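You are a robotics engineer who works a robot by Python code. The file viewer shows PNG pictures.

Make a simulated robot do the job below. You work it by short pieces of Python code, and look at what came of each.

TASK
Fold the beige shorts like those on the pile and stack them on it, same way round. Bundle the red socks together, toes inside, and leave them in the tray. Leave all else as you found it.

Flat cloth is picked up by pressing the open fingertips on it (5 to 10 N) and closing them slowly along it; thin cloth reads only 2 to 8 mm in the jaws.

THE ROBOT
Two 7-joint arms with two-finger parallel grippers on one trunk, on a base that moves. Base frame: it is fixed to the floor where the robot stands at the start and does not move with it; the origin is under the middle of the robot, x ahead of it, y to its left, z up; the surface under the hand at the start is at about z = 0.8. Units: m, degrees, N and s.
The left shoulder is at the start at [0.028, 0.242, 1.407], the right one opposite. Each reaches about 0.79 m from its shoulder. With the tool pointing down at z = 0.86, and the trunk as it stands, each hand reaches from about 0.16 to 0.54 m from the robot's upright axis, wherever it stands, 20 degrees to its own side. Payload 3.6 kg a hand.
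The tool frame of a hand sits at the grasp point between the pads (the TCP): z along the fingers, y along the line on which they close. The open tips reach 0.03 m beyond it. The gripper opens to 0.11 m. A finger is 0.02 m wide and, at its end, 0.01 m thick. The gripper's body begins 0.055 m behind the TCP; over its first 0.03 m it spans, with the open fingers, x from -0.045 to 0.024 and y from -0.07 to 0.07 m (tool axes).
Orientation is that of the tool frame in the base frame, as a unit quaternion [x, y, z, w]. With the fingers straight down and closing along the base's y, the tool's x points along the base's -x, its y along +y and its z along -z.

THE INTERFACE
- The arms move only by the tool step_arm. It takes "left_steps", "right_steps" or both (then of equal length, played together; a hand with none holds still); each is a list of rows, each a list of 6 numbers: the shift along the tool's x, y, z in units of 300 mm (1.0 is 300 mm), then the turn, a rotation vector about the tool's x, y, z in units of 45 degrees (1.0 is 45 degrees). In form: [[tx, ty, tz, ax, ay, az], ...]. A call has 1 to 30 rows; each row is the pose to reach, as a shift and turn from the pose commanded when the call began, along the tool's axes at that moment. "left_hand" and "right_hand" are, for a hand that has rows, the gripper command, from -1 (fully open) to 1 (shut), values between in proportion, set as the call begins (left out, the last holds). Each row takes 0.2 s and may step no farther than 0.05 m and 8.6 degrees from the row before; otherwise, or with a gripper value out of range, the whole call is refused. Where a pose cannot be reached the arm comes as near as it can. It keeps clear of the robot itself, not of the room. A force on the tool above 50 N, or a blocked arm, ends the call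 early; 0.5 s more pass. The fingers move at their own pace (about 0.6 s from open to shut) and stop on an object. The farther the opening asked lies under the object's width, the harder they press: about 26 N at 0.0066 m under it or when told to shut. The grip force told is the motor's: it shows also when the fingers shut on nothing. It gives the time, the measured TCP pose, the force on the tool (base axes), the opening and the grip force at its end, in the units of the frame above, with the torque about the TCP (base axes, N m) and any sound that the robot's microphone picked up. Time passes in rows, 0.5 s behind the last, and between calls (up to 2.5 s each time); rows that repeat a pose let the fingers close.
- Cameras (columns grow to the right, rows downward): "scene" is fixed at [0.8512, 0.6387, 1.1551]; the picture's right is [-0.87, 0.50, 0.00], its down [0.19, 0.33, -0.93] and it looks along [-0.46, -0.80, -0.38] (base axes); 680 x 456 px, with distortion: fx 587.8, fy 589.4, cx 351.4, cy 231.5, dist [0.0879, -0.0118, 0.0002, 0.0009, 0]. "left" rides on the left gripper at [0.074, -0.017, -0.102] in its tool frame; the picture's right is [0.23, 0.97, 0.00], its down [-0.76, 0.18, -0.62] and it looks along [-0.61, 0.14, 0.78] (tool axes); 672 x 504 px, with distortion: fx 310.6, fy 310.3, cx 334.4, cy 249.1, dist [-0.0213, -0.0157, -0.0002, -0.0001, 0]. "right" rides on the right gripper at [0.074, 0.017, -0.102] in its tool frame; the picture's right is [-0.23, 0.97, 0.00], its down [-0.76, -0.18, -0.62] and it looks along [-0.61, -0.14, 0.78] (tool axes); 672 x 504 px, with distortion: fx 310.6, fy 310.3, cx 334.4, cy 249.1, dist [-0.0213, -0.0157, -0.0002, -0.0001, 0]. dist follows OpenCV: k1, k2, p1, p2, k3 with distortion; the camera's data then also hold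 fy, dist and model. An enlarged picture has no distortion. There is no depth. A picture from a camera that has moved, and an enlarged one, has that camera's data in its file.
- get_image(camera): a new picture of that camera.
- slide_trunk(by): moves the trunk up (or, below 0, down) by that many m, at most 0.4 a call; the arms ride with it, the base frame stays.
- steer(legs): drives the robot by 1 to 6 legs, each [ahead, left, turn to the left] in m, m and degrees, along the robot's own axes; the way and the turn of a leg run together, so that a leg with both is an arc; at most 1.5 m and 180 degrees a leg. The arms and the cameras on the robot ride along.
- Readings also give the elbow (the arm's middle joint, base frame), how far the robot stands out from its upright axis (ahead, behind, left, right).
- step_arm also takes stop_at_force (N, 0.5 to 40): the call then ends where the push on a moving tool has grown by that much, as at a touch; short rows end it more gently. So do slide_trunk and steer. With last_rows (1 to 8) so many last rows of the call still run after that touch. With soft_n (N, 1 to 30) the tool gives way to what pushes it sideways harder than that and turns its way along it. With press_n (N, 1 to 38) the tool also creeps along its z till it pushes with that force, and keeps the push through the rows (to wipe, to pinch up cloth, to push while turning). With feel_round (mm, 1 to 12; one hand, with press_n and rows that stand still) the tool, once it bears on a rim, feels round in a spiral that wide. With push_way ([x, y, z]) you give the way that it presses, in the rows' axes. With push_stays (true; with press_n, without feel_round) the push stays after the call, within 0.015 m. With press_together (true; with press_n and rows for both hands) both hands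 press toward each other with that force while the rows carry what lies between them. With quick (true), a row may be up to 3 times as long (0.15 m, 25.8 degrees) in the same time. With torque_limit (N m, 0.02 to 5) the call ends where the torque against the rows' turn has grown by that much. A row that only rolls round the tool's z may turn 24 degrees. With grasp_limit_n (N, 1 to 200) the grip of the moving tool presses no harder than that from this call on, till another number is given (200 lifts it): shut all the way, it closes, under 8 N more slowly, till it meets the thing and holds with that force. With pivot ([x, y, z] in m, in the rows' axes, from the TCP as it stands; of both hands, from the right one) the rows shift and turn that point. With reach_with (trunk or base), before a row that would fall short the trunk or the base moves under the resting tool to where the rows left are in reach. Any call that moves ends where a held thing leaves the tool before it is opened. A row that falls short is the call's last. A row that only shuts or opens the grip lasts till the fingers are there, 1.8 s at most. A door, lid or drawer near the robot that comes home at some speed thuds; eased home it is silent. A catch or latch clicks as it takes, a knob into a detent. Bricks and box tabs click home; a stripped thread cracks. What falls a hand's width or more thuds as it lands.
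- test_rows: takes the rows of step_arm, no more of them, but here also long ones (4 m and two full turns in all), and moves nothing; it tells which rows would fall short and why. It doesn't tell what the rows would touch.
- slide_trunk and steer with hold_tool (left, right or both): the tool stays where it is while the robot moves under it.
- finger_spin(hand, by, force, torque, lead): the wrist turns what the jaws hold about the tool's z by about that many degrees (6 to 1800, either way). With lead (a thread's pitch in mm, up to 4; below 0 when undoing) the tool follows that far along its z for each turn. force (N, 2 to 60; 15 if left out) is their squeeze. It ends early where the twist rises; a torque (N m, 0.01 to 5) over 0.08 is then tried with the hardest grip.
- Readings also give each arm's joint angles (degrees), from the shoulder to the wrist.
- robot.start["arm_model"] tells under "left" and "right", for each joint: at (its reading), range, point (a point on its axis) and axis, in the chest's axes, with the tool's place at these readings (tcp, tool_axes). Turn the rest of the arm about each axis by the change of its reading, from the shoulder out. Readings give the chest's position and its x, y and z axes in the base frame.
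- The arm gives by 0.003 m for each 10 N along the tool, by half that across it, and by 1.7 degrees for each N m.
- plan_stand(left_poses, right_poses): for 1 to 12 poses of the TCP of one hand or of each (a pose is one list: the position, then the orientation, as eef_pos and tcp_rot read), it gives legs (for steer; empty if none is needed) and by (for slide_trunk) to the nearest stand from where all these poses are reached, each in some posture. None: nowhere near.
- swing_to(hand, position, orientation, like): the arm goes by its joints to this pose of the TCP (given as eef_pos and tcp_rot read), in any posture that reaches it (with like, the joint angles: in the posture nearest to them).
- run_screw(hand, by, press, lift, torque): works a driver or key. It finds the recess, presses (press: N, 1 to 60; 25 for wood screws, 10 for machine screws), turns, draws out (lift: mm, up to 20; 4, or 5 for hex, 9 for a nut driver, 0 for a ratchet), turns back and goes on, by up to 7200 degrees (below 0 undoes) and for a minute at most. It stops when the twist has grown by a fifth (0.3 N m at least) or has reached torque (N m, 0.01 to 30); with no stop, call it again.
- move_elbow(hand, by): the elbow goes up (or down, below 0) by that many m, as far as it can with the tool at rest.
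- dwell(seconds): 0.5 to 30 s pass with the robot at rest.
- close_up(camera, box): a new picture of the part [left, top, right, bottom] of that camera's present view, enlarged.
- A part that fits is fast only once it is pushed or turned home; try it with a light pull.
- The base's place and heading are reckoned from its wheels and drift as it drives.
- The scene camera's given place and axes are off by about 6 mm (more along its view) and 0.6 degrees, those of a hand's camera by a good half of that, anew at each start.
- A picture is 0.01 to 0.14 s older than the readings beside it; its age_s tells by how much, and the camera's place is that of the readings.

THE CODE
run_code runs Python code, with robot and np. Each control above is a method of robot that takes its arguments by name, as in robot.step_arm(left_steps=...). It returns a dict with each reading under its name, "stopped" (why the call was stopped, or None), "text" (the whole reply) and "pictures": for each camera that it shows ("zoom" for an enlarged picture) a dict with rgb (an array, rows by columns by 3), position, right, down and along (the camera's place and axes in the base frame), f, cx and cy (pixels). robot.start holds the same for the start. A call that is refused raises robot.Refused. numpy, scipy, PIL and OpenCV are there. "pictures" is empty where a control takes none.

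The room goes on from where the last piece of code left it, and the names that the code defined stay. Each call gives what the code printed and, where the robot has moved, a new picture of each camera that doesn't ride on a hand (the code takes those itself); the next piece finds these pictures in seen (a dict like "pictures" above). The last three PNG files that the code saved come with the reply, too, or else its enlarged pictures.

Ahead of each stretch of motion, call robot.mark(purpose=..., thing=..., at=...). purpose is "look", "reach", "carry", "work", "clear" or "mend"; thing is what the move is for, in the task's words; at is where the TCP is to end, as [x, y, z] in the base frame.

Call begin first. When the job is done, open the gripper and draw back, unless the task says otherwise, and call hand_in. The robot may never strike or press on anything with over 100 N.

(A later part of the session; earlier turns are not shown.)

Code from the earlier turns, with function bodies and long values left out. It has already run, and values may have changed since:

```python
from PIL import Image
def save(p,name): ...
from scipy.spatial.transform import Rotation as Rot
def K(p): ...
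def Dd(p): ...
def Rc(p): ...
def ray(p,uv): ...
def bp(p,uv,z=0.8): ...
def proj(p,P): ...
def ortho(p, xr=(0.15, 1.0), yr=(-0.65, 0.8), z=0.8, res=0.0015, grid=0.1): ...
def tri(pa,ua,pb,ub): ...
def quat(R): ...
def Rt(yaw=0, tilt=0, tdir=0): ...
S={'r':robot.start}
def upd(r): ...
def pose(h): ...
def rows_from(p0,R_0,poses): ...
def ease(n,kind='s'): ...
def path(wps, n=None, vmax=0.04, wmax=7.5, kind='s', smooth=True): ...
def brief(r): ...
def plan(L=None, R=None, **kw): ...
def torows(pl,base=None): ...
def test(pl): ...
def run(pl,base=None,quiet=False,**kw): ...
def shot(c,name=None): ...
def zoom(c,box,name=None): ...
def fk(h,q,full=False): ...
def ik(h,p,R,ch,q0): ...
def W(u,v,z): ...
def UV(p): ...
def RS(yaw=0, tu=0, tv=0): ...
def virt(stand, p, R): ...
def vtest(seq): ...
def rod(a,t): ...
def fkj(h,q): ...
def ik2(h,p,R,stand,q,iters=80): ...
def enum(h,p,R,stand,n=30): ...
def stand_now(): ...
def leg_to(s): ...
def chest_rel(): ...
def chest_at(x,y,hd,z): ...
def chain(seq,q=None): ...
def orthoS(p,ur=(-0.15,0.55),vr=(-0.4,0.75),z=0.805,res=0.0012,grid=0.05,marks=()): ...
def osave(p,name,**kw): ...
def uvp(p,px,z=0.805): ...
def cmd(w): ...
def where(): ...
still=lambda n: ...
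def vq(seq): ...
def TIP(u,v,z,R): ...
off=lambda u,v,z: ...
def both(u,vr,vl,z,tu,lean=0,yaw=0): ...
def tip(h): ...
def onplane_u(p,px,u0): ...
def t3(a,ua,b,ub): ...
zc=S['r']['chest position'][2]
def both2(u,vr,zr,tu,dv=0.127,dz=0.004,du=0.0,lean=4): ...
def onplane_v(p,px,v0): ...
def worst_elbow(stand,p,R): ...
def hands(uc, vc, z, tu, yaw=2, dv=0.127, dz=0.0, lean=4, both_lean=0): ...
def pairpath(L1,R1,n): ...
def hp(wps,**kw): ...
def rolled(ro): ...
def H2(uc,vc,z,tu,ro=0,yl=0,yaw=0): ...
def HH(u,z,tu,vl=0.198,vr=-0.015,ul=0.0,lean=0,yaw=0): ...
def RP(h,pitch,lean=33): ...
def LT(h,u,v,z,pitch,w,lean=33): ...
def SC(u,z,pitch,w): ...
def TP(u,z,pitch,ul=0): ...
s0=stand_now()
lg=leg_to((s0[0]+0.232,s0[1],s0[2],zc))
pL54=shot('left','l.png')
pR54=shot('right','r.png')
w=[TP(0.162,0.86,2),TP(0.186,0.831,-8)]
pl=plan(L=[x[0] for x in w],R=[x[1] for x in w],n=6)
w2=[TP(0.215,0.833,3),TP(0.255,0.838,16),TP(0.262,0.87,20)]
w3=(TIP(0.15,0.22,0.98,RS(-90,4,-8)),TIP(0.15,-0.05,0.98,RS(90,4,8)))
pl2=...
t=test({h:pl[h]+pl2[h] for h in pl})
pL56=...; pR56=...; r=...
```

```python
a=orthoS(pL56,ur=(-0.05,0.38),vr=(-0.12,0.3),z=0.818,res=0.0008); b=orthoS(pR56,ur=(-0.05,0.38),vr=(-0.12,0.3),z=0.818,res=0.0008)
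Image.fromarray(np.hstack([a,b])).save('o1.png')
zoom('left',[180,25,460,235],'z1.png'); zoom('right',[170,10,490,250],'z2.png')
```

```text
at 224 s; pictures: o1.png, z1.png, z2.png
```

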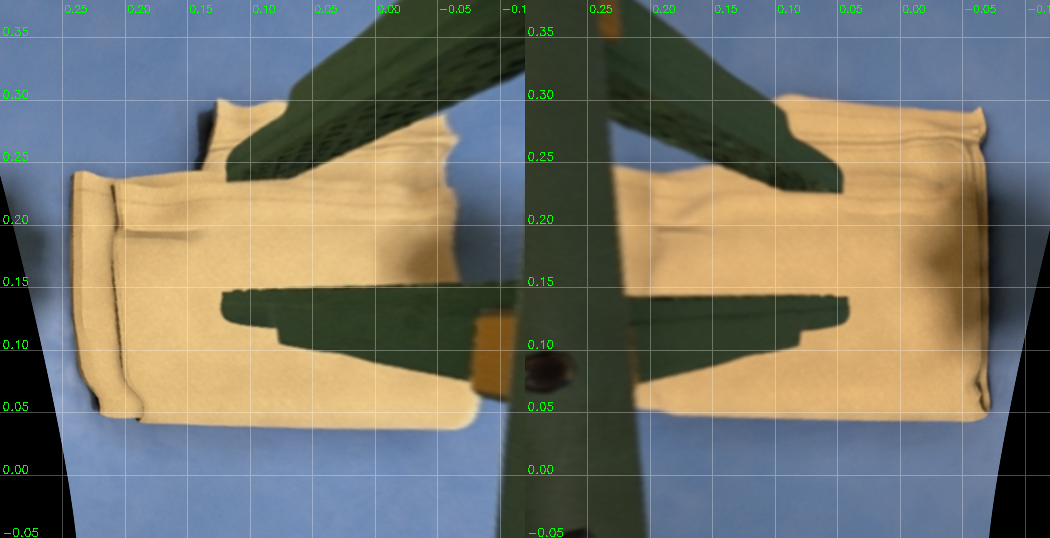

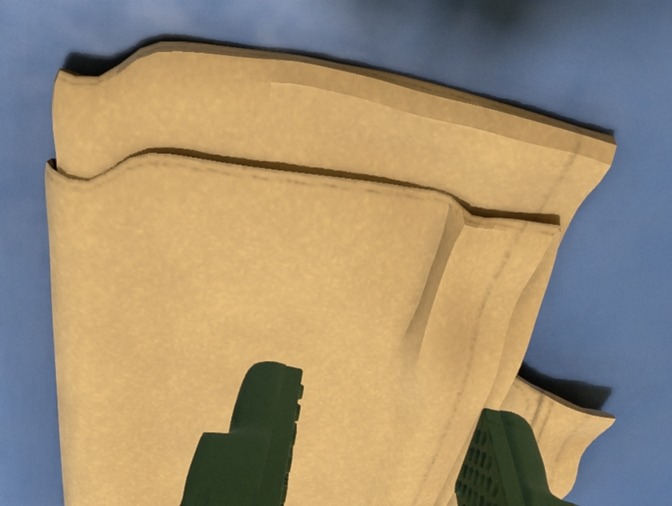

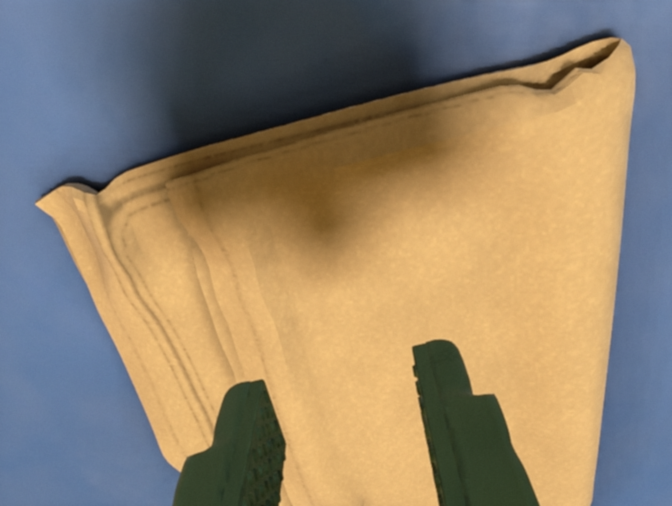

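```python
def PK(uc,vc,z,tu,yaw=0,dv=0.223,ll=0,lr=0,du=0.003):
    a=np.radians(yaw); Rz=Rot.from_euler('z',yaw,degrees=True).as_matrix(); M=Rz[:2,:2]
    e=M@np.array([du/2,dv/2])
    return TIP(uc+e[0],vc+e[1],z,Rz@RS(-90,tu,ll)),TIP(uc-e[0],vc-e[1],z,Rz@RS(90,tu,lr))
s0=stand_now()
for J in [(-0.315,0.21,20,zc),(-0.32,0.20,22,zc),(-0.31,0.18,24,zc)]:
    J0=(J[0]-0.33,)+J[1:]
    seq=[(s0,)+PK(0.066,0.0665,0.88,7.5),(s0,)+PK(0.066,0.0665,0.806,7.5),(s0,)+PK(0.09,0.0665,0.806,13),(s0,)+PK(0.15,0.0665,1.07,20),
         (J0,)+PK(-0.17,0.505,1.07,15,2,ll=8),(J0,)+PK(-0.17,0.505,0.94,8,2,ll=8),(J,)+PK(0.16,0.505,0.94,8,2,ll=8),(J,)+PK(0.235,0.505,0.86,5,2,ll=8),(J,)+PK(0.29,0.505,0.86,20,2,ll=8)]
    print(J[:3],[l[:150] for l in vq(seq).split('\n')],np.round([worst_elbow(s[0],*s[1]) for s in seq[4:]],3))
robot.mark(purpose='reach',thing='the cross fold of the beige shorts',at=W(0.062,0.178,0.837).tolist())
w=[PK(0.068,0.0665,0.875,7.5),PK(0.0655,0.0665,0.845,7.5)]
pl=plan(L=[x[0] for x in w],R=[x[1] for x in w],n=7)
t=test(pl)
if 'every row' in t['text']:
    r=run(pl,left_hand=cmd(0.062),right_hand=cmd(0.062),grasp_limit_n=25); print(tip('left'),tip('right'))
    pL57=shot('left','l.png'); pR57=shot('right','r.png')
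```

```text
(-0.315, 0.21, 20) ['every row is in reach'] [0.717 0.707 0.707 0.626 0.623]
(-0.32, 0.2, 22) ['every row is in reach'] [0.702 0.691 0.691 0.596 0.593]
(-0.31, 0.18, 24) ['every row is in reach'] [0.686 0.676 0.676 0.578 0.574]
every row is in reach
{'clock': 226.3, 'stopped': None, 'robot x, y, heading': [0.0847, 0.3644, -6.6], 'chest position': [0.1405, 0.3612, 1.188]}
left pos [0.5743, 0.402, 0.8747] F [0.1, -0.1, 0.2] w 0.062 g 0.0 q [104.4, 21.4, -120.5, 100.6, 101.7, -70.1, 10.8] el [0.4959, 0.654, 1.2019]
right pos [0.5466, 0.1821, 0.8746] F [0.0, 0.0, 0.4] w 0.0616 g 0.0 q [102.4, 29.5, -118.0, 104.4, 99.3, -73.0, 8.5] el [0.3991, -0.0441, 1.192]
left err mm [-0.5 -0.7 -0. ] deg 0.4
right err mm [-0.   0.6 -0.1] deg 0.3
[0.06646269 0.17710005 0.84494488] [ 0.06377838 -0.04430497  0.84483761]
at 226 s; pictures: scene, l.png, r.png
```

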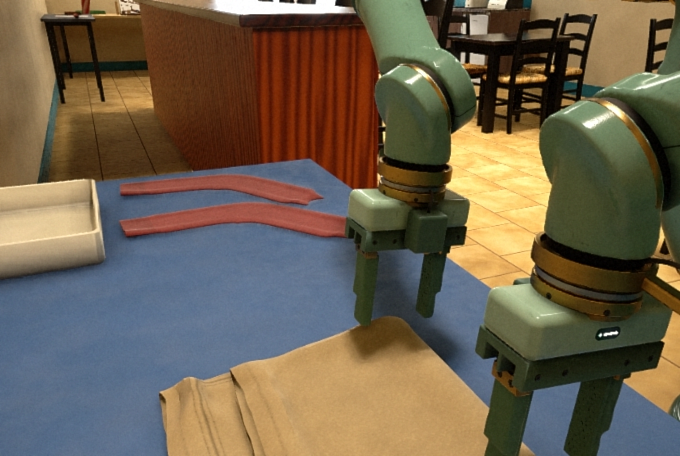

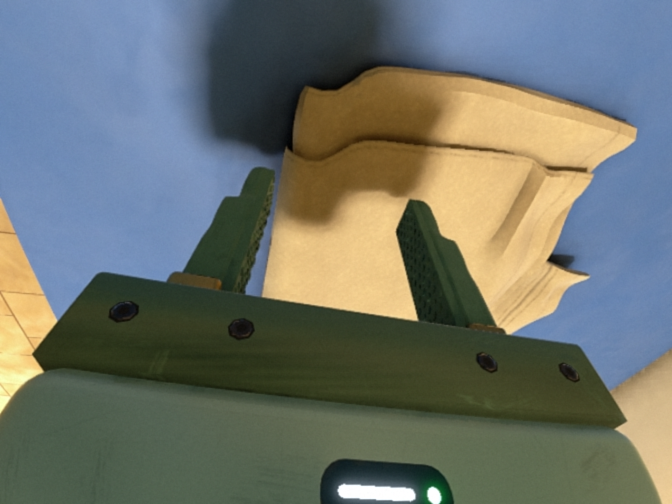

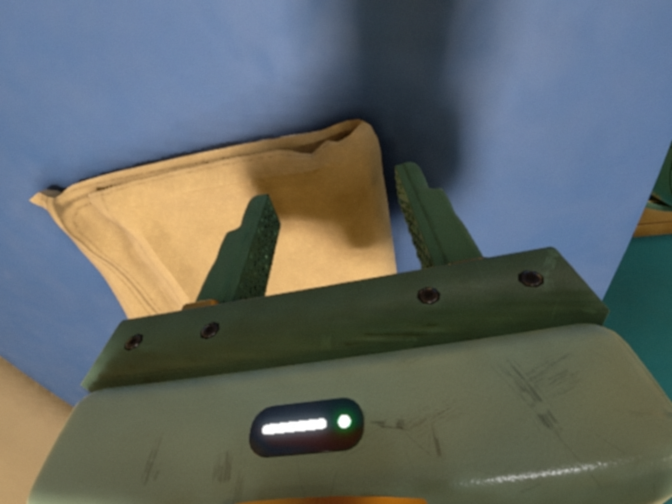

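```python
print('L',t3(pL57,(286,148),pL56,(198,90)),t3(pL57,(304,86),pL56,(203,53)))
for z in [0.812,0.82]:
    print(z,uvp(pL57,[(284,155),(275,220),(264,290)],z).tolist(),uvp(pR57,[(372,127),(383,170),(390,220),(396,270)],z).tolist())
print('R corner',t3(pR57,(360,119),pR56,(464,25)))
```

```text
L ([0.041, 0.186, 0.81], np.float64(0.0007)) ([0.046, 0.216, 0.807], np.float64(0.0005))
0.812 [[0.0409, 0.1824], [0.0406, 0.1397], [0.0392, 0.0756]] [[0.043, -0.0652], [0.0406, -0.0407], [0.0408, -0.0066], [0.0417, 0.0367]]
0.82 [[0.0404, 0.1858], [0.0402, 0.1452], [0.0389, 0.0843]] [[0.0423, -0.0678], [0.0401, -0.0445], [0.0402, -0.0121], [0.0411, 0.029]]
R corner ([0.049, -0.069, 0.808], np.float64(0.0009))
at 226 s; pictures: none, as the robot has not moved
```

```python
w=[PK(0.0655,0.0645,0.815,7.5,dv=0.219,du=0.0)]
pl=plan(L=[x[0] for x in w],R=[x[1] for x in w],n=4)
r=run(pl,quiet=True)
r=upd(robot.step_arm(left_steps=still(7),right_steps=still(7),press_n=7))
for h in ['left','right']: print(h,r[h+'_contact_force'],r[h+'_wrist_torque'],tip(h))
pL58=shot('left','l.png'); pR58=shot('right','r.png')
```

```text
left [-1.4, -0.1, 7.0] [0.03, 0.16, 0.01] [0.06679967 0.17386243 0.80563848]
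right [0.8, -0.1, 2.7] [-0.01, -0.01, -0.02] [ 0.0665708  -0.04503778  0.80847782]
at 229 s; pictures: scene, l.png, r.png
```

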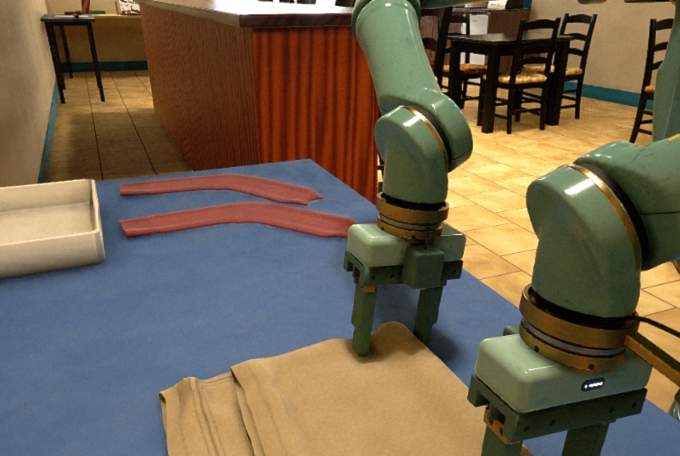

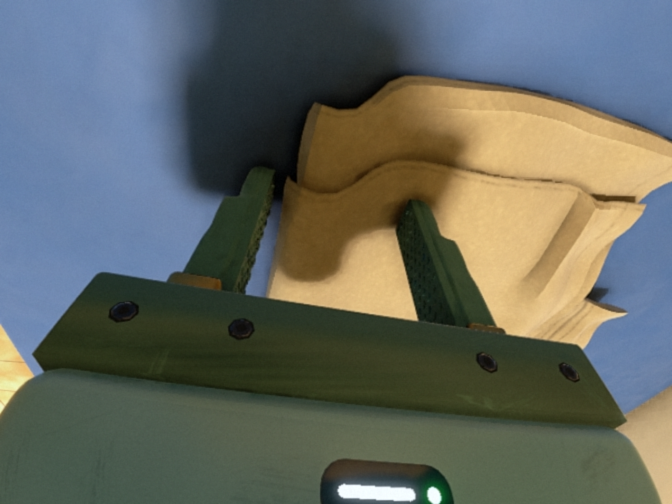

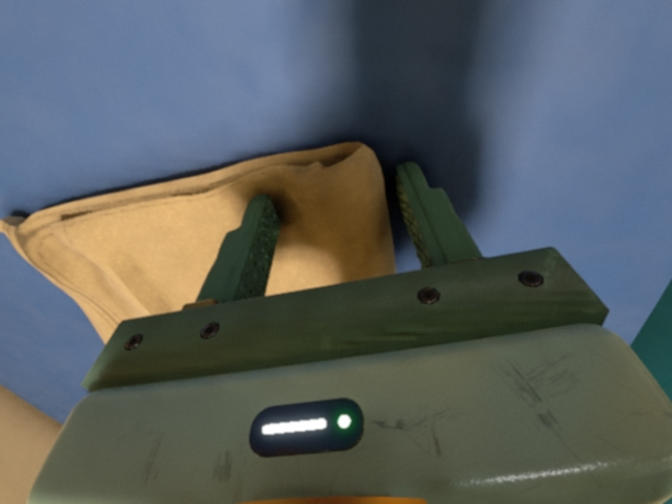

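```python
robot.mark(purpose='work',thing='pinch the cross fold of the beige shorts',at=W(0.085,0.174,0.837).tolist())
tl=tip('left'); tr=tip('right')
pl=plan(L=[TIP(tl[0],tl[1],tl[2],RS(-90,5.8,0))],R=[TIP(tr[0],tr[1],tr[2],RS(90,6.5,0))],n=2,kind='lin')
for h in pl: pl[h]+=[pl[h][-1]]*3
r=run(pl,press_n=6,quiet=True)
for h in ['left','right']: print(h,r[h+'_contact_force'],r[h+'_wrist_torque'],tip(h))
tl=tip('left'); tr=tip('right')
pl=plan(L=[TIP(tl[0]+0.023,tl[1],tl[2]+0.002,RS(-90,10,0))],R=[TIP(tr[0]+0.023,tr[1],tr[2]+0.002,RS(90,11,0))],n=10,kind='lin')
for h in pl: pl[h]+=[pl[h][-1]]*2
r=run(pl,press_n=6,left_hand=1,right_hand=1,grasp_limit_n=7.5)
for h in ['left','right']: print(h,r[h+'_wrist_torque'],tip(h))
pL59=shot('left','l.png'); pR59=shot('right','r.png')
```

```text
left [-0.5, 0.4, 5.9] [0.07, 0.0, -0.01] [0.06637873 0.17390506 0.80508722]
right [-0.7, -0.9, 7.3] [0.01, 0.07, 0.02] [ 0.06659406 -0.04475743  0.80770758]
{'clock': 233.5, 'stopped': None, 'robot x, y, heading': [0.0847, 0.3644, -6.6], 'chest position': [0.1397, 0.3611, 1.1881]}
left pos [0.5966, 0.3955, 0.8351] F [0.0, -0.8, 6.8] w 0.0234 g 4.2 q [98.3, 18.8, -120.7, 92.9, 95.0, -66.7, 8.8] el [0.4981, 0.6408, 1.1699]
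right pos [0.5704, 0.1792, 0.8391] F [0.2, 2.0, 6.3] w 0.0316 g 4.9 q [96.9, 27.7, -118.0, 98.2, 90.8, -69.1, 7.2] el [0.404, -0.036, 1.1639]
left err mm [ 1.3 -0.8 -1.5] deg 0.4
right err mm [ 0.1  0.2 -0.1] deg 0.3
left [-0.11, -0.12, 0.01] [0.09074988 0.173119   0.80555777]
right [0.06, -0.08, 0.0] [ 0.08972746 -0.04442281  0.80965488]
at 234 s; pictures: scene, l.png, r.png
```

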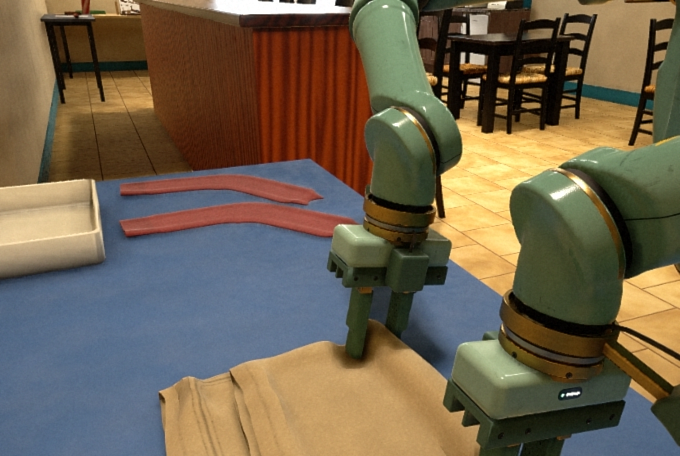

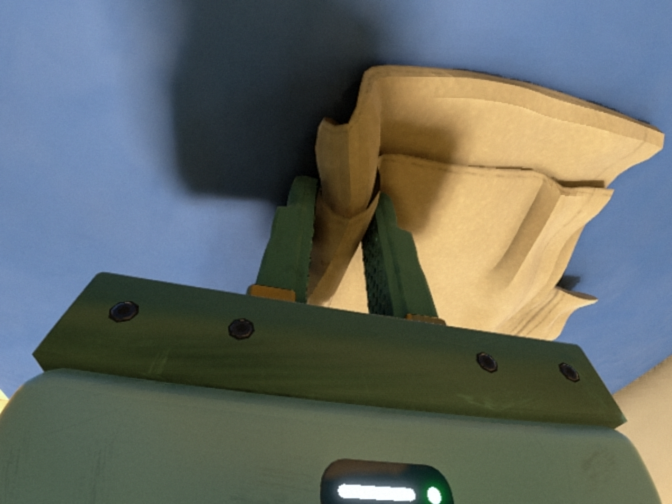

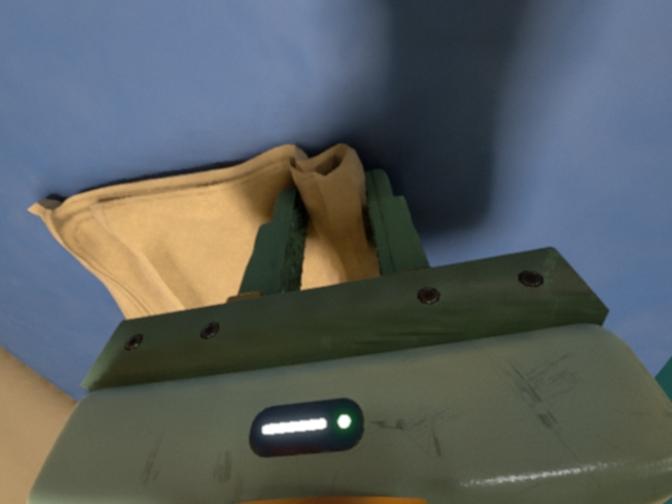

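```python
r=upd(robot.step_arm(left_steps=still(5),right_steps=still(5),press_n=5,left_hand=1,right_hand=1,grasp_limit_n=25)); brief(r)
pL60=shot('left'); pR60=shot('right')
tl=tip('left'); tr=tip('right'); print(tl,tr)
robot.mark(purpose='carry',thing='the folded beige shorts to the pile',at=W(0.235,0.62,0.89).tolist())
w=[PK(0.10,0.0645,0.85,12,dv=0.217,du=0),PK(0.125,0.0645,0.905,15,dv=0.217,du=0)]
pl=plan(L=[x[0] for x in w],R=[x[1] for x in w],n=6)
r=run(pl)
pL61=shot('left','l.png'); pR61=shot('right','r.png')
```

```text
{'clock': 235.1, 'stopped': None, 'robot x, y, heading': [0.0847, 0.3644, -6.6], 'chest position': [0.1401, 0.3611, 1.188]}
left pos [0.5963, 0.3957, 0.8377] F [0.9, -2.6, 5.8] w 0.0105 g 24.6 q [98.6, 19.0, -120.5, 93.2, 95.5, -67.0, 8.6] el [0.498, 0.6408, 1.172]
right pos [0.5706, 0.18, 0.8421] F [2.3, 0.5, 6.2] w 0.0129 g 23.7 q [97.3, 27.6, -117.9, 98.4, 91.3, -69.6, 7.8] el [0.404, -0.0351, 1.1662]
[0.09034138 0.1732685  0.8081425 ] [ 0.08988742 -0.0437419   0.81266462]
{'clock': 236.7, 'stopped': None, 'robot x, y, heading': [0.0847, 0.3644, -6.6], 'chest position': [0.1408, 0.3611, 1.1879]}
left pos [0.6285, 0.3924, 0.9309] F [-0.3, -2.1, -1.0] w 0.0097 g 22.5 q [108.6, 20.9, -116.5, 95.4, 103.3, -73.8, 8.0] el [0.4941, 0.651, 1.2261]
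right pos [0.6044, 0.175, 0.9311] F [0.4, 1.4, -0.3] w 0.0121 g 20.9 q [106.7, 29.0, -114.0, 98.9, 100.9, -76.1, 4.7] el [0.4, -0.041, 1.215]
left err mm [ 0.4  0.8 -3.1] deg 0.6
right err mm [ 0.9 -1.  -2.9] deg 0.5
at 237 s; pictures: scene, l.png, r.png
```

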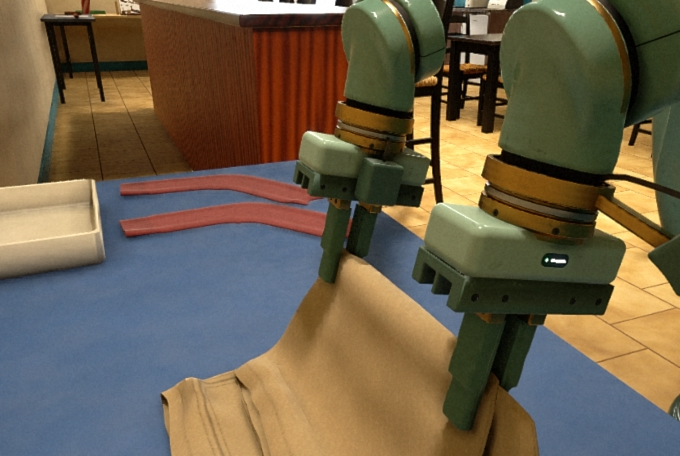

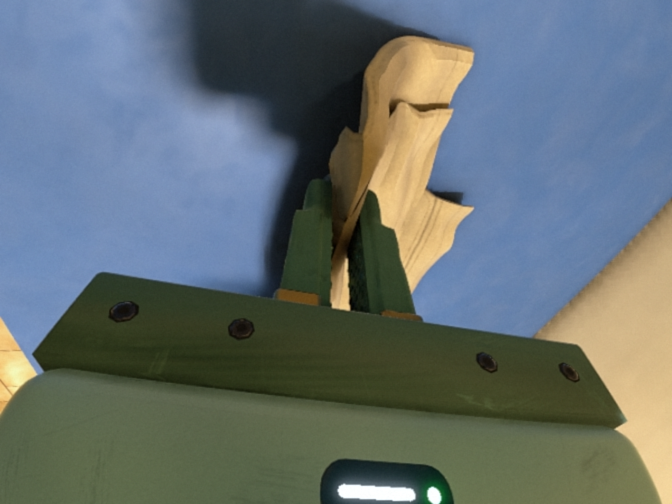

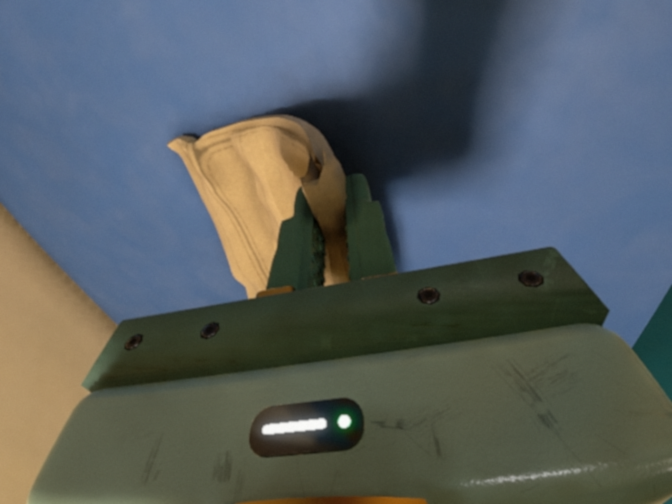

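```python
zoom('left',[270,20,490,290],'z1.png'); zoom('right',[220,100,420,290],'z2.png'); zoom('scene',[400,330,570,456],'z3.png')
```

```text
at 237 s; pictures: z1.png, z2.png, z3.png
```

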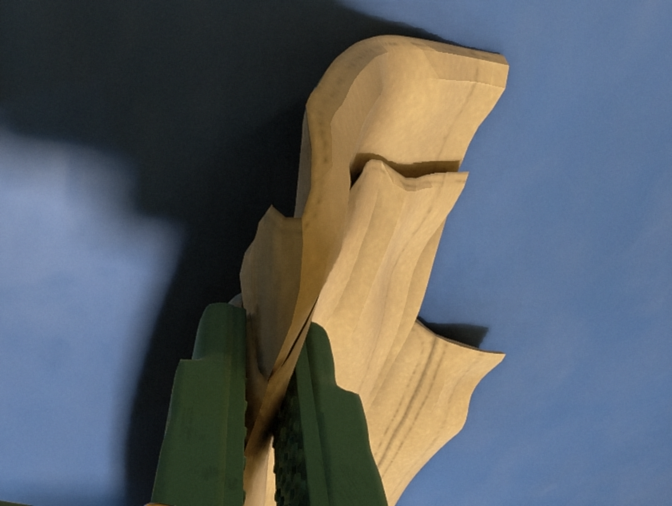

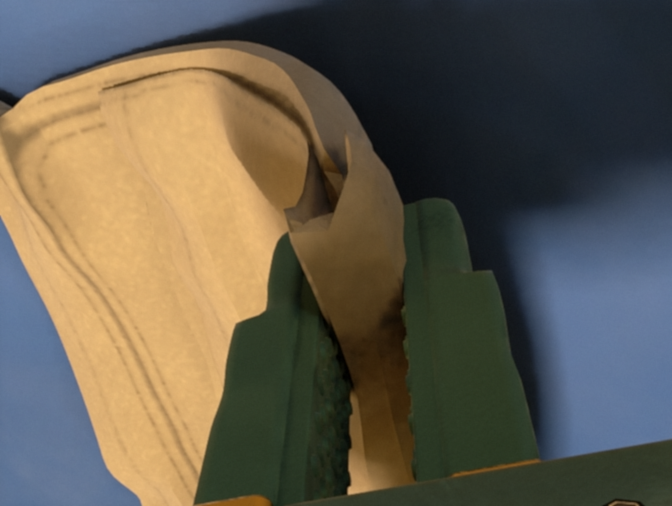

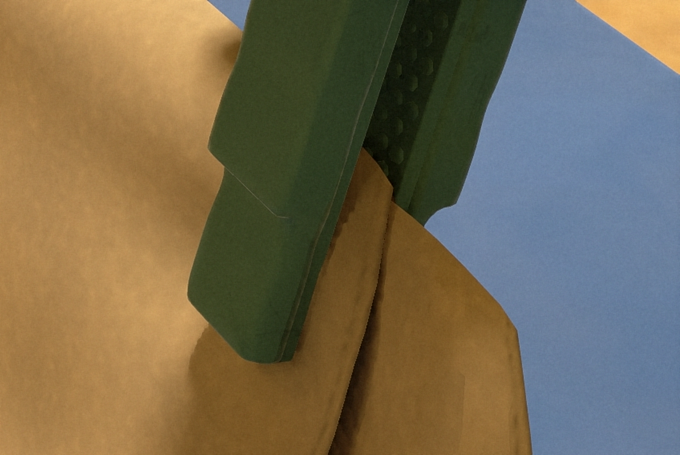

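```python
J=(-0.32,0.195,22,zc); J0=(J[0]-0.335,)+J[1:]
DV=0.214
L1,R1=PK(-0.175,0.503,1.075,15,2,dv=DV,du=0,ll=5)
L1=virt(J0,*L1); R1=virt(J0,*R1)
mid=PK(0.135,0.09,0.99,15,-5,dv=DV,du=0)
a=pairpath(*mid,3)
pl={'left':path([pose('left'),mid[0],L1],n=11),'right':path([pose('right'),mid[1],R1],n=11)}
dd=[np.linalg.norm((l[0]+0.03*l[1][:,2])-(r_[0]+0.03*r_[1][:,2])) for l,r_ in zip(pl['left'],pl['right'])]; print(np.round(dd,3))
t=test(pl)
if 'every row' in t['text']:
    r=run(pl); print(tip('left'),tip('right'))
    s0=stand_now(); e=UV(r['left_elbow'])[0]-s0[:2]; a=np.radians(J0[2]-s0[2])
    print('elbow at goal',np.array(J0[:2])+np.array([[np.cos(a),-np.sin(a)],[np.sin(a),np.cos(a)]])@e, r['left_elbow'][2])
    pL62=shot('left','l.png'); pR62=shot('right','r.png')
```

```text
[0.218 0.217 0.215 0.214 0.212 0.211 0.21  0.211 0.212 0.213 0.214]
every row is in reach
{'clock': 239.8, 'stopped': None, 'robot x, y, heading': [0.0847, 0.3643, -6.6], 'chest position': [0.1409, 0.361, 1.1882]}
left pos [0.6914, 0.5019, 1.1027] F [-0.6, -0.4, -1.1] w 0.0094 g 21.4 q [121.8, 36.5, -106.6, 88.9, 123.9, -92.6, -31.0] el [0.453, 0.7329, 1.284]
right pos [0.5982, 0.3126, 1.1025] F [0.2, 0.3, -1.0] w 0.0113 g 20.2 q [128.5, 4.5, -110.6, 84.3, 135.1, -93.2, 31.2] el [0.406, 0.0901, 1.3342]
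left err mm [-2.   0.   0.2] deg 0.6
right err mm [-0.5 -0.2 -0.1] deg 0.6
[0.17607598 0.28957724 1.07389993] [0.10370123 0.08846615 1.07349584]
elbow at goal [-0.50808469  0.69492674] 1.284
at 240 s; pictures: scene, l.png, r.png
```

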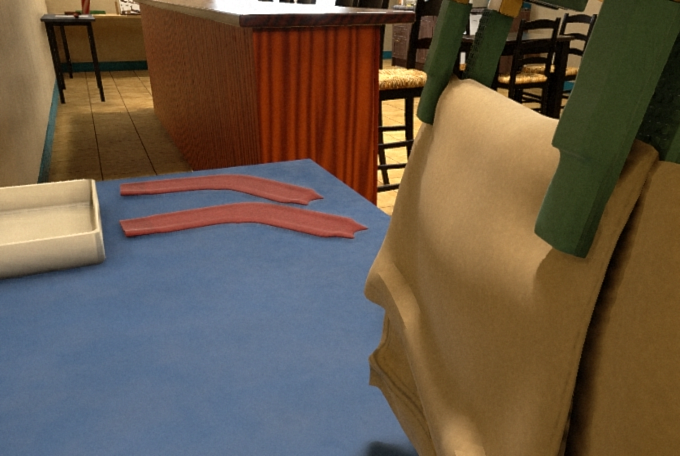

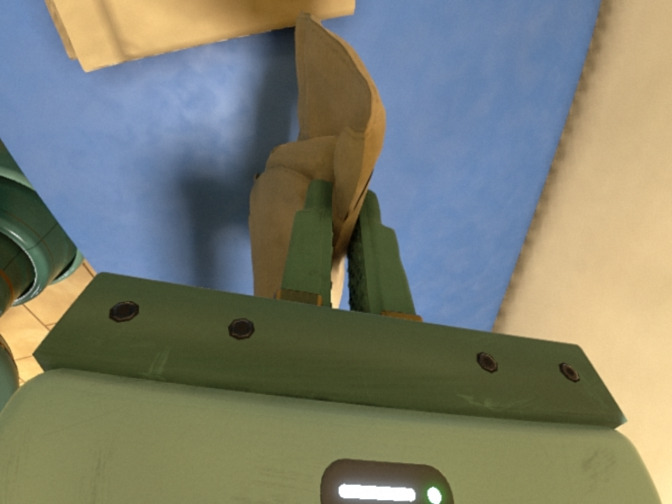

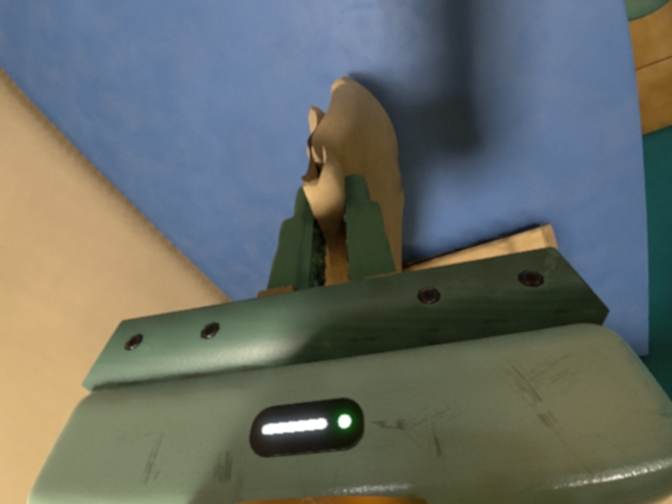

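```python
for J in [(-0.31,0.16,25,zc),(-0.305,0.14,27,zc),(-0.31,0.15,22,zc)]:
    J0=(J[0]-0.335,)+J[1:]
    seq=[(J0,)+PK(-0.175,0.503,1.02,15,2,dv=DV,ll=8),(J0,)+PK(-0.175,0.503,0.93,8,2,dv=DV,ll=8),(J,)+PK(0.16,0.503,0.93,8,2,dv=DV,ll=8),(J,)+PK(0.235,0.503,0.86,5,2,dv=DV,ll=8),(J,)+PK(0.29,0.503,0.86,22,2,dv=DV,ll=8)]
    a=np.radians(J0[2]-s0[2]); M=np.array([[np.cos(a),-np.sin(a)],[np.sin(a),np.cos(a)]])
    print(J[:3],[l[:150] for l in vq(seq).split('\n')],np.round([worst_elbow(s[0],*s[1]) for s in seq],3),'elbow after ride',np.array(J0[:2])+M@e,'tips',np.array(J0[:2])+M@(tip('left')[:2]-s0[:2]),np.array(J0[:2])+M@(tip('right')[:2]-s0[:2]))
```

```text
(-0.31, 0.16, 25) ['every row is in reach'] [0.671 0.655 0.655 0.546 0.558] elbow after ride [-0.52445018  0.66693056] tips [-0.19268186  0.59851115] [-0.17291096  0.3856899 ]
(-0.305, 0.14, 27) ['every row is in reach'] [0.651 0.635 0.635 0.488 0.518] elbow after ride [-0.53721523  0.65082888] tips [-0.20326121  0.5940297 ] [-0.17607501  0.38202809]
(-0.31, 0.15, 22) ['every row is in reach'] [0.67  0.656 0.656 0.564 0.572] elbow after ride [-0.49808469  0.64992674] tips [-0.17035184  0.56423768] [-0.16174624  0.35067337]
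at 243 s; pictures: scene
```

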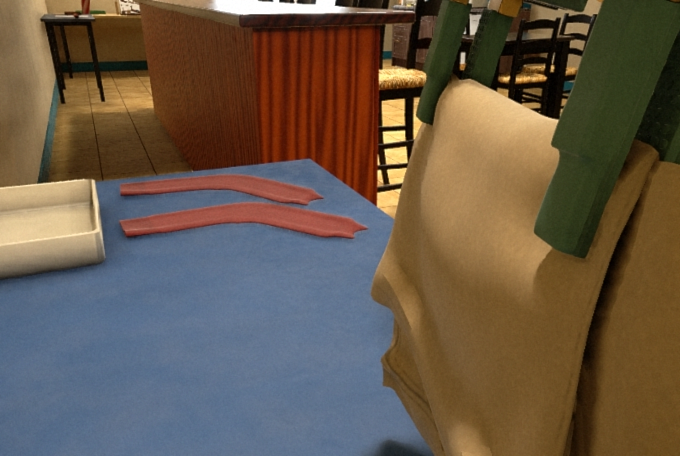

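```python
J=(-0.315,0.155,24,zc); J0=(J[0]-0.335,)+J[1:]
r=upd(robot.steer(legs=[leg_to(J0)])); brief(r); print(stand_now(),tip('left'),tip('right'),UV(r['left_elbow']))
pL63=shot('left','l.png'); pR63=shot('right','r.png')
```

```text
{'clock': 245.1, 'stopped': None, 'robot x, y, heading': [-0.1309, 0.4661, 17.0], 'chest position': [-0.0827, 0.4791, 1.1884]}
left pos [0.3656, 0.828, 1.1028] F [-0.4, -0.5, -0.9] w 0.0094 g 21.8 q [121.8, 36.5, -106.6, 88.9, 123.9, -92.6, -31.2] el [0.056, 0.9441, 1.2841]
right pos [0.356, 0.6172, 1.1024] F [0.2, 0.6, -0.7] w 0.0109 g 18.1 q [128.7, 4.4, -110.9, 84.4, 135.0, -93.1, 31.8] el [0.2691, 0.3361, 1.335]
(np.float64(-0.6452835780302454), np.float64(0.16108731770218346), 23.5, 1.1884) [-0.18508776  0.58005066  1.07402242] [-0.17076237  0.3667194   1.07344946] [[-0.51369613  0.65717235]]
at 245 s; pictures: scene, l.png, r.png
```

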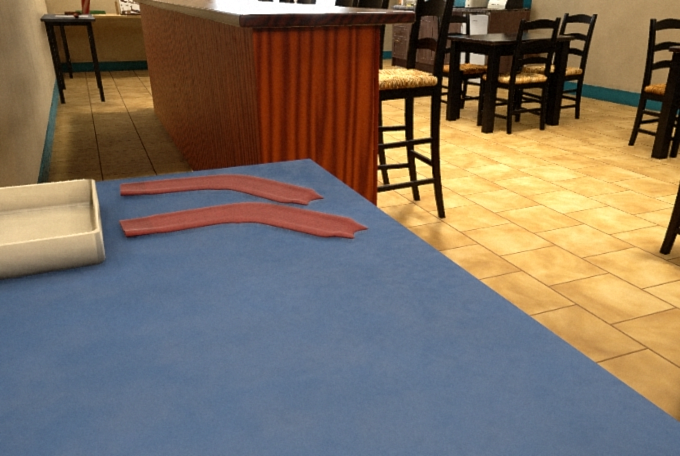

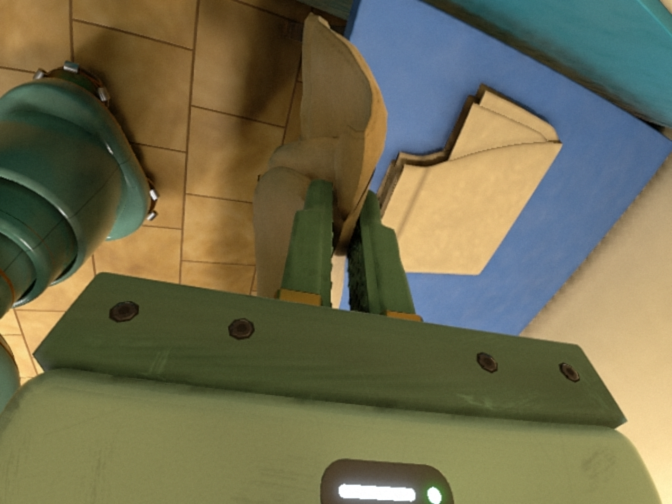

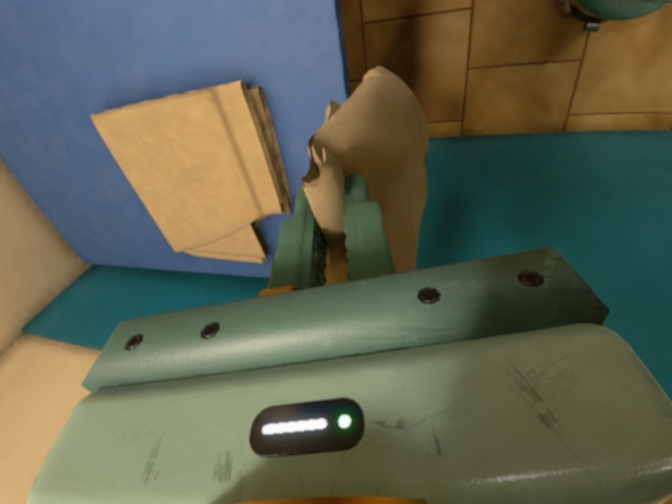

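```python
import inspect
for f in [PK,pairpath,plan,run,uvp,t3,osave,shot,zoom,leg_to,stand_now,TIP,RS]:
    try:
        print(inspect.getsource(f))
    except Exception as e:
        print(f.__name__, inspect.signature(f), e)
where()
print(stand_now())
pL=shot('left','L64'); pR=shot('right','R64')
```

```text
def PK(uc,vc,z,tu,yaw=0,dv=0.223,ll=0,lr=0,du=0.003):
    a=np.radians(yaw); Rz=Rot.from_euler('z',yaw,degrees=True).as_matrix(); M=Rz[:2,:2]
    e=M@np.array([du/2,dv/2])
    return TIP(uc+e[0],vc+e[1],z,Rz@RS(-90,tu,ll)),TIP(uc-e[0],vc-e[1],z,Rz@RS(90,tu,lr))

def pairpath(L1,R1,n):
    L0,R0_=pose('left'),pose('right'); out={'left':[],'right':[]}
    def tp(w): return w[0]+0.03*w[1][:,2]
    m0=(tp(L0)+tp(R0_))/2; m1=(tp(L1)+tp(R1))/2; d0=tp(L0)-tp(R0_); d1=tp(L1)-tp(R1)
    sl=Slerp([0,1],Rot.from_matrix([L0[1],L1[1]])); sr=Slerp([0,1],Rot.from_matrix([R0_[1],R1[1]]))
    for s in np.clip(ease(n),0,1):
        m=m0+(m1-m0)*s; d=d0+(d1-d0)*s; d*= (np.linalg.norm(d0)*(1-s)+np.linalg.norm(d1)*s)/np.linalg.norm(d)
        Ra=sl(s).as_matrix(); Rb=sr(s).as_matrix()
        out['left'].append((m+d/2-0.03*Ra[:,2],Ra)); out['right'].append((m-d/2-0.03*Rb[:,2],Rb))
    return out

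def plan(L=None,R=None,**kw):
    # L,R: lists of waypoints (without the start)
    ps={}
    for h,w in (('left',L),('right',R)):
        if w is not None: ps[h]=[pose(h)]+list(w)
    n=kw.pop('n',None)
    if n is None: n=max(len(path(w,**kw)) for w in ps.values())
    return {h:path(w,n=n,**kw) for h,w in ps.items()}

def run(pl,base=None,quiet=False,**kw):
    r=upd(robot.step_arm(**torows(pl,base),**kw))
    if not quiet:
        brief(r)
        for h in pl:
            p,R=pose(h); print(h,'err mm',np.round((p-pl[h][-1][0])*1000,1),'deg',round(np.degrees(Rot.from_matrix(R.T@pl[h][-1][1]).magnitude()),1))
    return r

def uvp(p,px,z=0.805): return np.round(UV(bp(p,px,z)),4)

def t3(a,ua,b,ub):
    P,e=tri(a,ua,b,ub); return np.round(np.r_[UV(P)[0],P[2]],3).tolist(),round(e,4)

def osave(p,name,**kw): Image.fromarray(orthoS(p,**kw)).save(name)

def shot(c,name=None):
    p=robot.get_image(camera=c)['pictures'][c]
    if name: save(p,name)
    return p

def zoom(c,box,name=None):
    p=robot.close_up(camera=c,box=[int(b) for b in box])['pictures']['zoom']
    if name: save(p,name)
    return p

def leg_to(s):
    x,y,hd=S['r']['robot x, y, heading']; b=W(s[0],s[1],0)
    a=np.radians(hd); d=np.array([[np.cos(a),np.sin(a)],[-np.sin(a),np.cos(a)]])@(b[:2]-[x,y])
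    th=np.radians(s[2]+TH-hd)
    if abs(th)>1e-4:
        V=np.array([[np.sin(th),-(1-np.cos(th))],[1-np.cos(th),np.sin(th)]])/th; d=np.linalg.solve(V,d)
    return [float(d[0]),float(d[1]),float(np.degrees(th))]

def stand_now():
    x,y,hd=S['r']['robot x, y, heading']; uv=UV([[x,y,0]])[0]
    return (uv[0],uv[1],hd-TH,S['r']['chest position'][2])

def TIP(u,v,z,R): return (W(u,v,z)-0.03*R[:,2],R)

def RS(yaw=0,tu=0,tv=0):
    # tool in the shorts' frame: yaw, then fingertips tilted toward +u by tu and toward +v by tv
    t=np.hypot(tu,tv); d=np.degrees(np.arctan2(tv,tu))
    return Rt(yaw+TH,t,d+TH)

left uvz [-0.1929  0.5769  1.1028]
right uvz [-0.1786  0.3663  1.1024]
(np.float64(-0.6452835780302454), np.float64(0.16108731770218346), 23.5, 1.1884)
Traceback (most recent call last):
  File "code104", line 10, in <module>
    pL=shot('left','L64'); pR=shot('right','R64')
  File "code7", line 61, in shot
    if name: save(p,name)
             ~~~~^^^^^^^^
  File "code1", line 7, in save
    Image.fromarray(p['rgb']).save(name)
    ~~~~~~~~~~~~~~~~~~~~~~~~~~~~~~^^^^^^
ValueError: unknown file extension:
at 248 s; pictures: none, as the robot has not moved
```

```python
pL=shot('left','L64.png'); pR=shot('right','R64.png'); pS=shot('scene','S64.png')
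```

```text
at 249 s; pictures: L64.png, R64.png, S64.png
```

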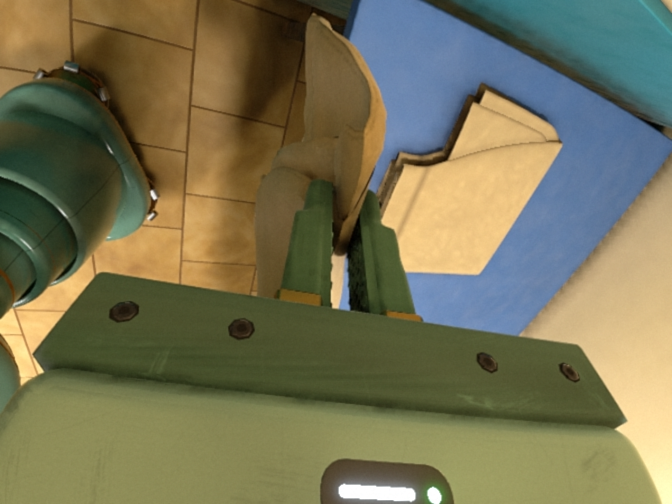

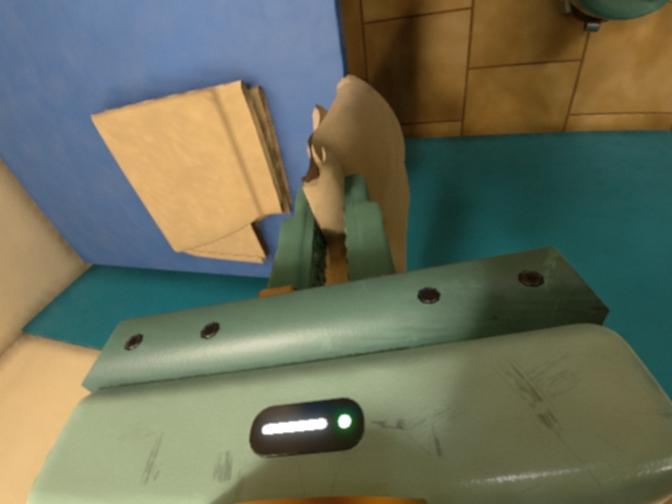

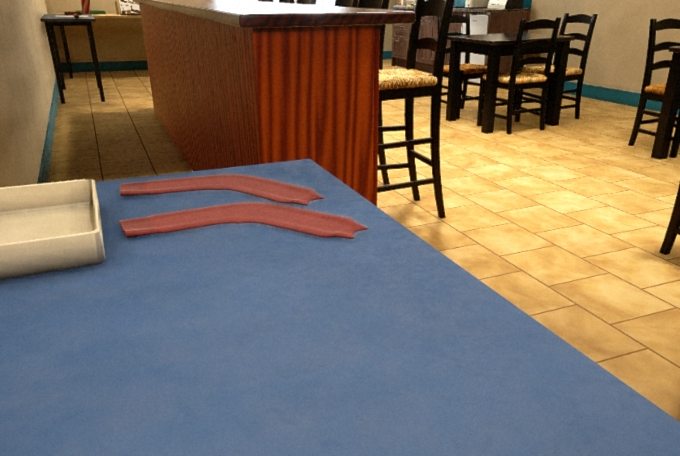

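```python
print('far right', t3(pL,(480,274),pR,(91,115)))
print('far left', t3(pL,(562,143),pR,(178,252)))
for z in (0.82,0.83):
    print(z,'L',uvp(pL,[(480,274),(562,143),(402,153),(483,85)],z))
    print(z,'R',uvp(pR,[(91,115),(178,252),(241,81),(282,212),(263,262)],z))
print('table edge R',uvp(pR,[(339,5),(345,70)],0.802),'L',uvp(pL,[(356,5),(350,35)],0.802))
osave(pR,'oR.png',ur=(-0.2,0.4),vr=(0.25,0.75),z=0.828)
osave(pL,'oL.png',ur=(-0.2,0.4),vr=(0.25,0.75),z=0.828)
print(tip('left'),tip('right'))
print(S['r']['text'])
```

```text
far right ([0.276, 0.356, 0.835], np.float64(0.0005))
far left ([0.269, 0.626, 0.836], np.float64(0.0016))
0.82 L [[0.2965 0.3448]
 [0.2899 0.6256]
 [0.004  0.551 ]
 [0.0835 0.6607]]
0.82 R [[0.2966 0.3588]
 [0.2921 0.6416]
 [0.0161 0.3485]
 [0.0188 0.5421]
 [0.0946 0.6567]]
0.83 L [[ 0.2824  0.3525]
 [ 0.276   0.6259]
 [-0.0024  0.5533]
 [ 0.075   0.6601]]
0.83 R [[0.283  0.357 ]
 [0.2786 0.6322]
 [0.0099 0.3469]
 [0.0125 0.5354]
 [0.0863 0.647 ]]
table edge R [[-0.1149  0.2946]
 [-0.1116  0.3565]] L [[-0.1089  0.6903]
 [-0.1068  0.6619]]
[-0.18508776  0.58005066  1.07402242] [-0.17076237  0.3667194   1.07344946]
clock: 245.1
left_eef_pos: [0.3656, 0.828, 1.1028]
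left_tcp_rot: [0.717, 0.682, 0.126, 0.067]
left_contact_force: [-0.4, -0.5, -0.9]
left_wrist_torque: [0.03, 0.01, -0.07]
left_gripper_width: 0.0094
left_grip_force: 21.8
left_joint angles: [121.8, 36.5, -106.6, 88.9, 123.9, -92.6, -31.2]
left_elbow: [0.056, 0.9441, 1.2841]
right_eef_pos: [0.356, 0.6172, 1.1024]
right_tcp_rot: [-0.682, 0.72, -0.097, 0.09]
right_contact_force: [0.2, 0.6, -0.7]
right_wrist_torque: [-0.02, 0.06, -0.03]
right_gripper_width: 0.0109
right_grip_force: 18.1
right_joint angles: [128.7, 4.4, -110.9, 84.4, 135.0, -93.1, 31.8]
right_elbow: [0.2691, 0.3361, 1.335]
trunk travel left (down, up): [-0.302, 0.461]
robot x, y, heading: [-0.1309, 0.4661, 17.0]
stands out: [0.63, 0.31, 0.48, 0.31]
chest position: [-0.0827, 0.4791, 1.1884]
chest axes: [[0.9464, 0.2881, -0.1462], [-0.2914, 0.9566, -0.0006], [0.1397, 0.0432, 0.9893]]
at 249 s; pictures: oR.png, oL.png
```

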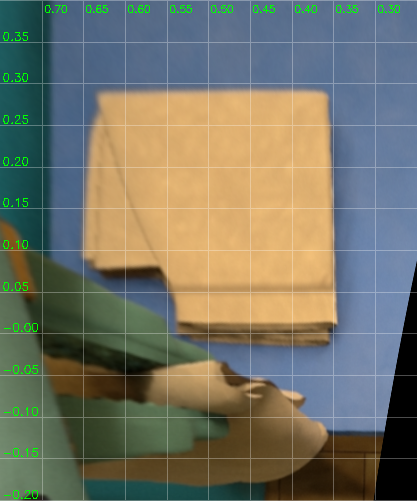

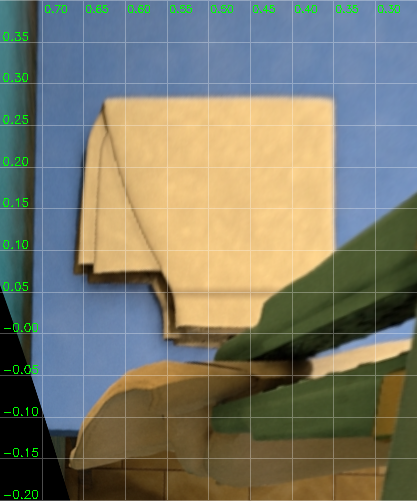

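```python
print(np.r_[UV(pR['position'])[0],pR['position'][2]],np.r_[UV(pL['position'])[0],pL['position'][2]])
for z in (0.86,0.9,0.93,0.96):
    print(z,'R',uvp(pR,[(315,107),(310,140),(303,180),(348,75),(405,140)],z).tolist())
    print(z,'L',uvp(pL,[(312,15),(350,45),(385,115),(258,190)],z).tolist())
zR=zoom('right',(270,50,430,250),'zR.png'); zL=zoom('left',(230,0,420,260),'zL.png')
```

```text
[-0.21682487  0.29001901  1.1971    ] [-0.24097518  0.63802213  1.2018    ]
0.86 R [[-0.0881, 0.3783], [-0.0737, 0.4142], [-0.0517, 0.4657], [-0.1294, 0.3516], [-0.1829, 0.422]]
0.86 L [[-0.1662, 0.6632], [-0.1236, 0.6505], [-0.0618, 0.5973], [-0.1876, 0.484]]
0.9 R [[-0.1034, 0.3678], [-0.0907, 0.3995], [-0.0713, 0.4449], [-0.1398, 0.3443], [-0.1869, 0.4064]]
0.9 L [[-0.175, 0.6603], [-0.1374, 0.6491], [-0.0827, 0.602], [-0.1939, 0.502]]
0.93 R [[-0.1148, 0.36], [-0.1035, 0.3884], [-0.086, 0.4292], [-0.1476, 0.3388], [-0.1899, 0.3946]]
0.93 L [[-0.1815, 0.658], [-0.1477, 0.648], [-0.0985, 0.6056], [-0.1985, 0.5155]]
0.96 R [[-0.1263, 0.3521], [-0.1162, 0.3774], [-0.1007, 0.4136], [-0.1554, 0.3333], [-0.1929, 0.3829]]
0.96 L [[-0.1881, 0.6558], [-0.158, 0.6469], [-0.1142, 0.6092], [-0.2032, 0.5291]]
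at 249 s; pictures: zR.png, zL.png
```

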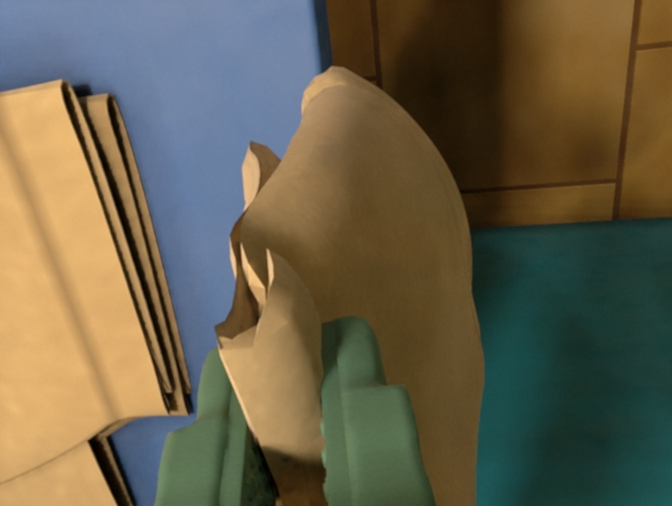

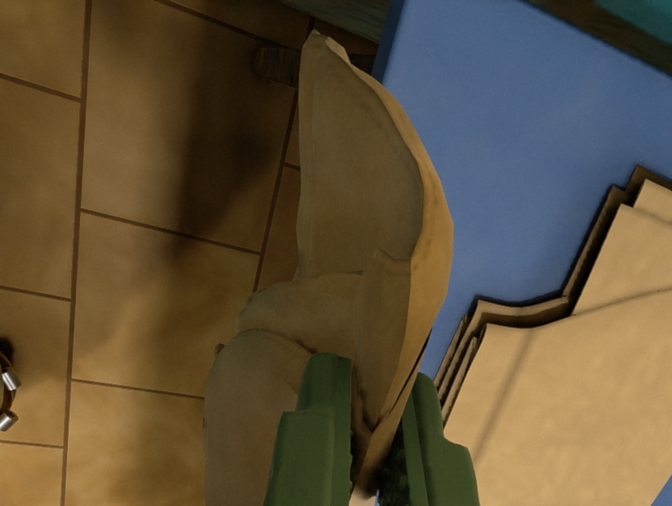

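```python
s0=stand_now()
VC=0.488; YW=1.5
A=PK(-0.20,VC,0.93,6,YW,dv=DV,ll=8)
pl=pairpath(*A,8); t=test(pl); print(t['text'][:300])
J=(-0.315,0.155,24,zc)
d=J[0]-s0[0]
seq=[(J,*PK(-0.20+d,VC,0.93,6,YW,dv=DV,ll=8)),(J,*PK(0.19,VC,0.90,5,YW,dv=DV,ll=8)),(J,*PK(0.235,VC,0.86,5,YW,dv=DV,ll=8)),(J,*PK(0.29,VC,0.86,22,YW,dv=DV,ll=8))]
print(vtest(seq))
print(vq(seq))
```

```text
every row is in reach
every row is in reach
every row is in reach
{'stopped': None, 'text': 'every row is in reach', 'every row is in reach': '', 'pictures': {}}
every row is in reach
at 249 s; pictures: scene
```

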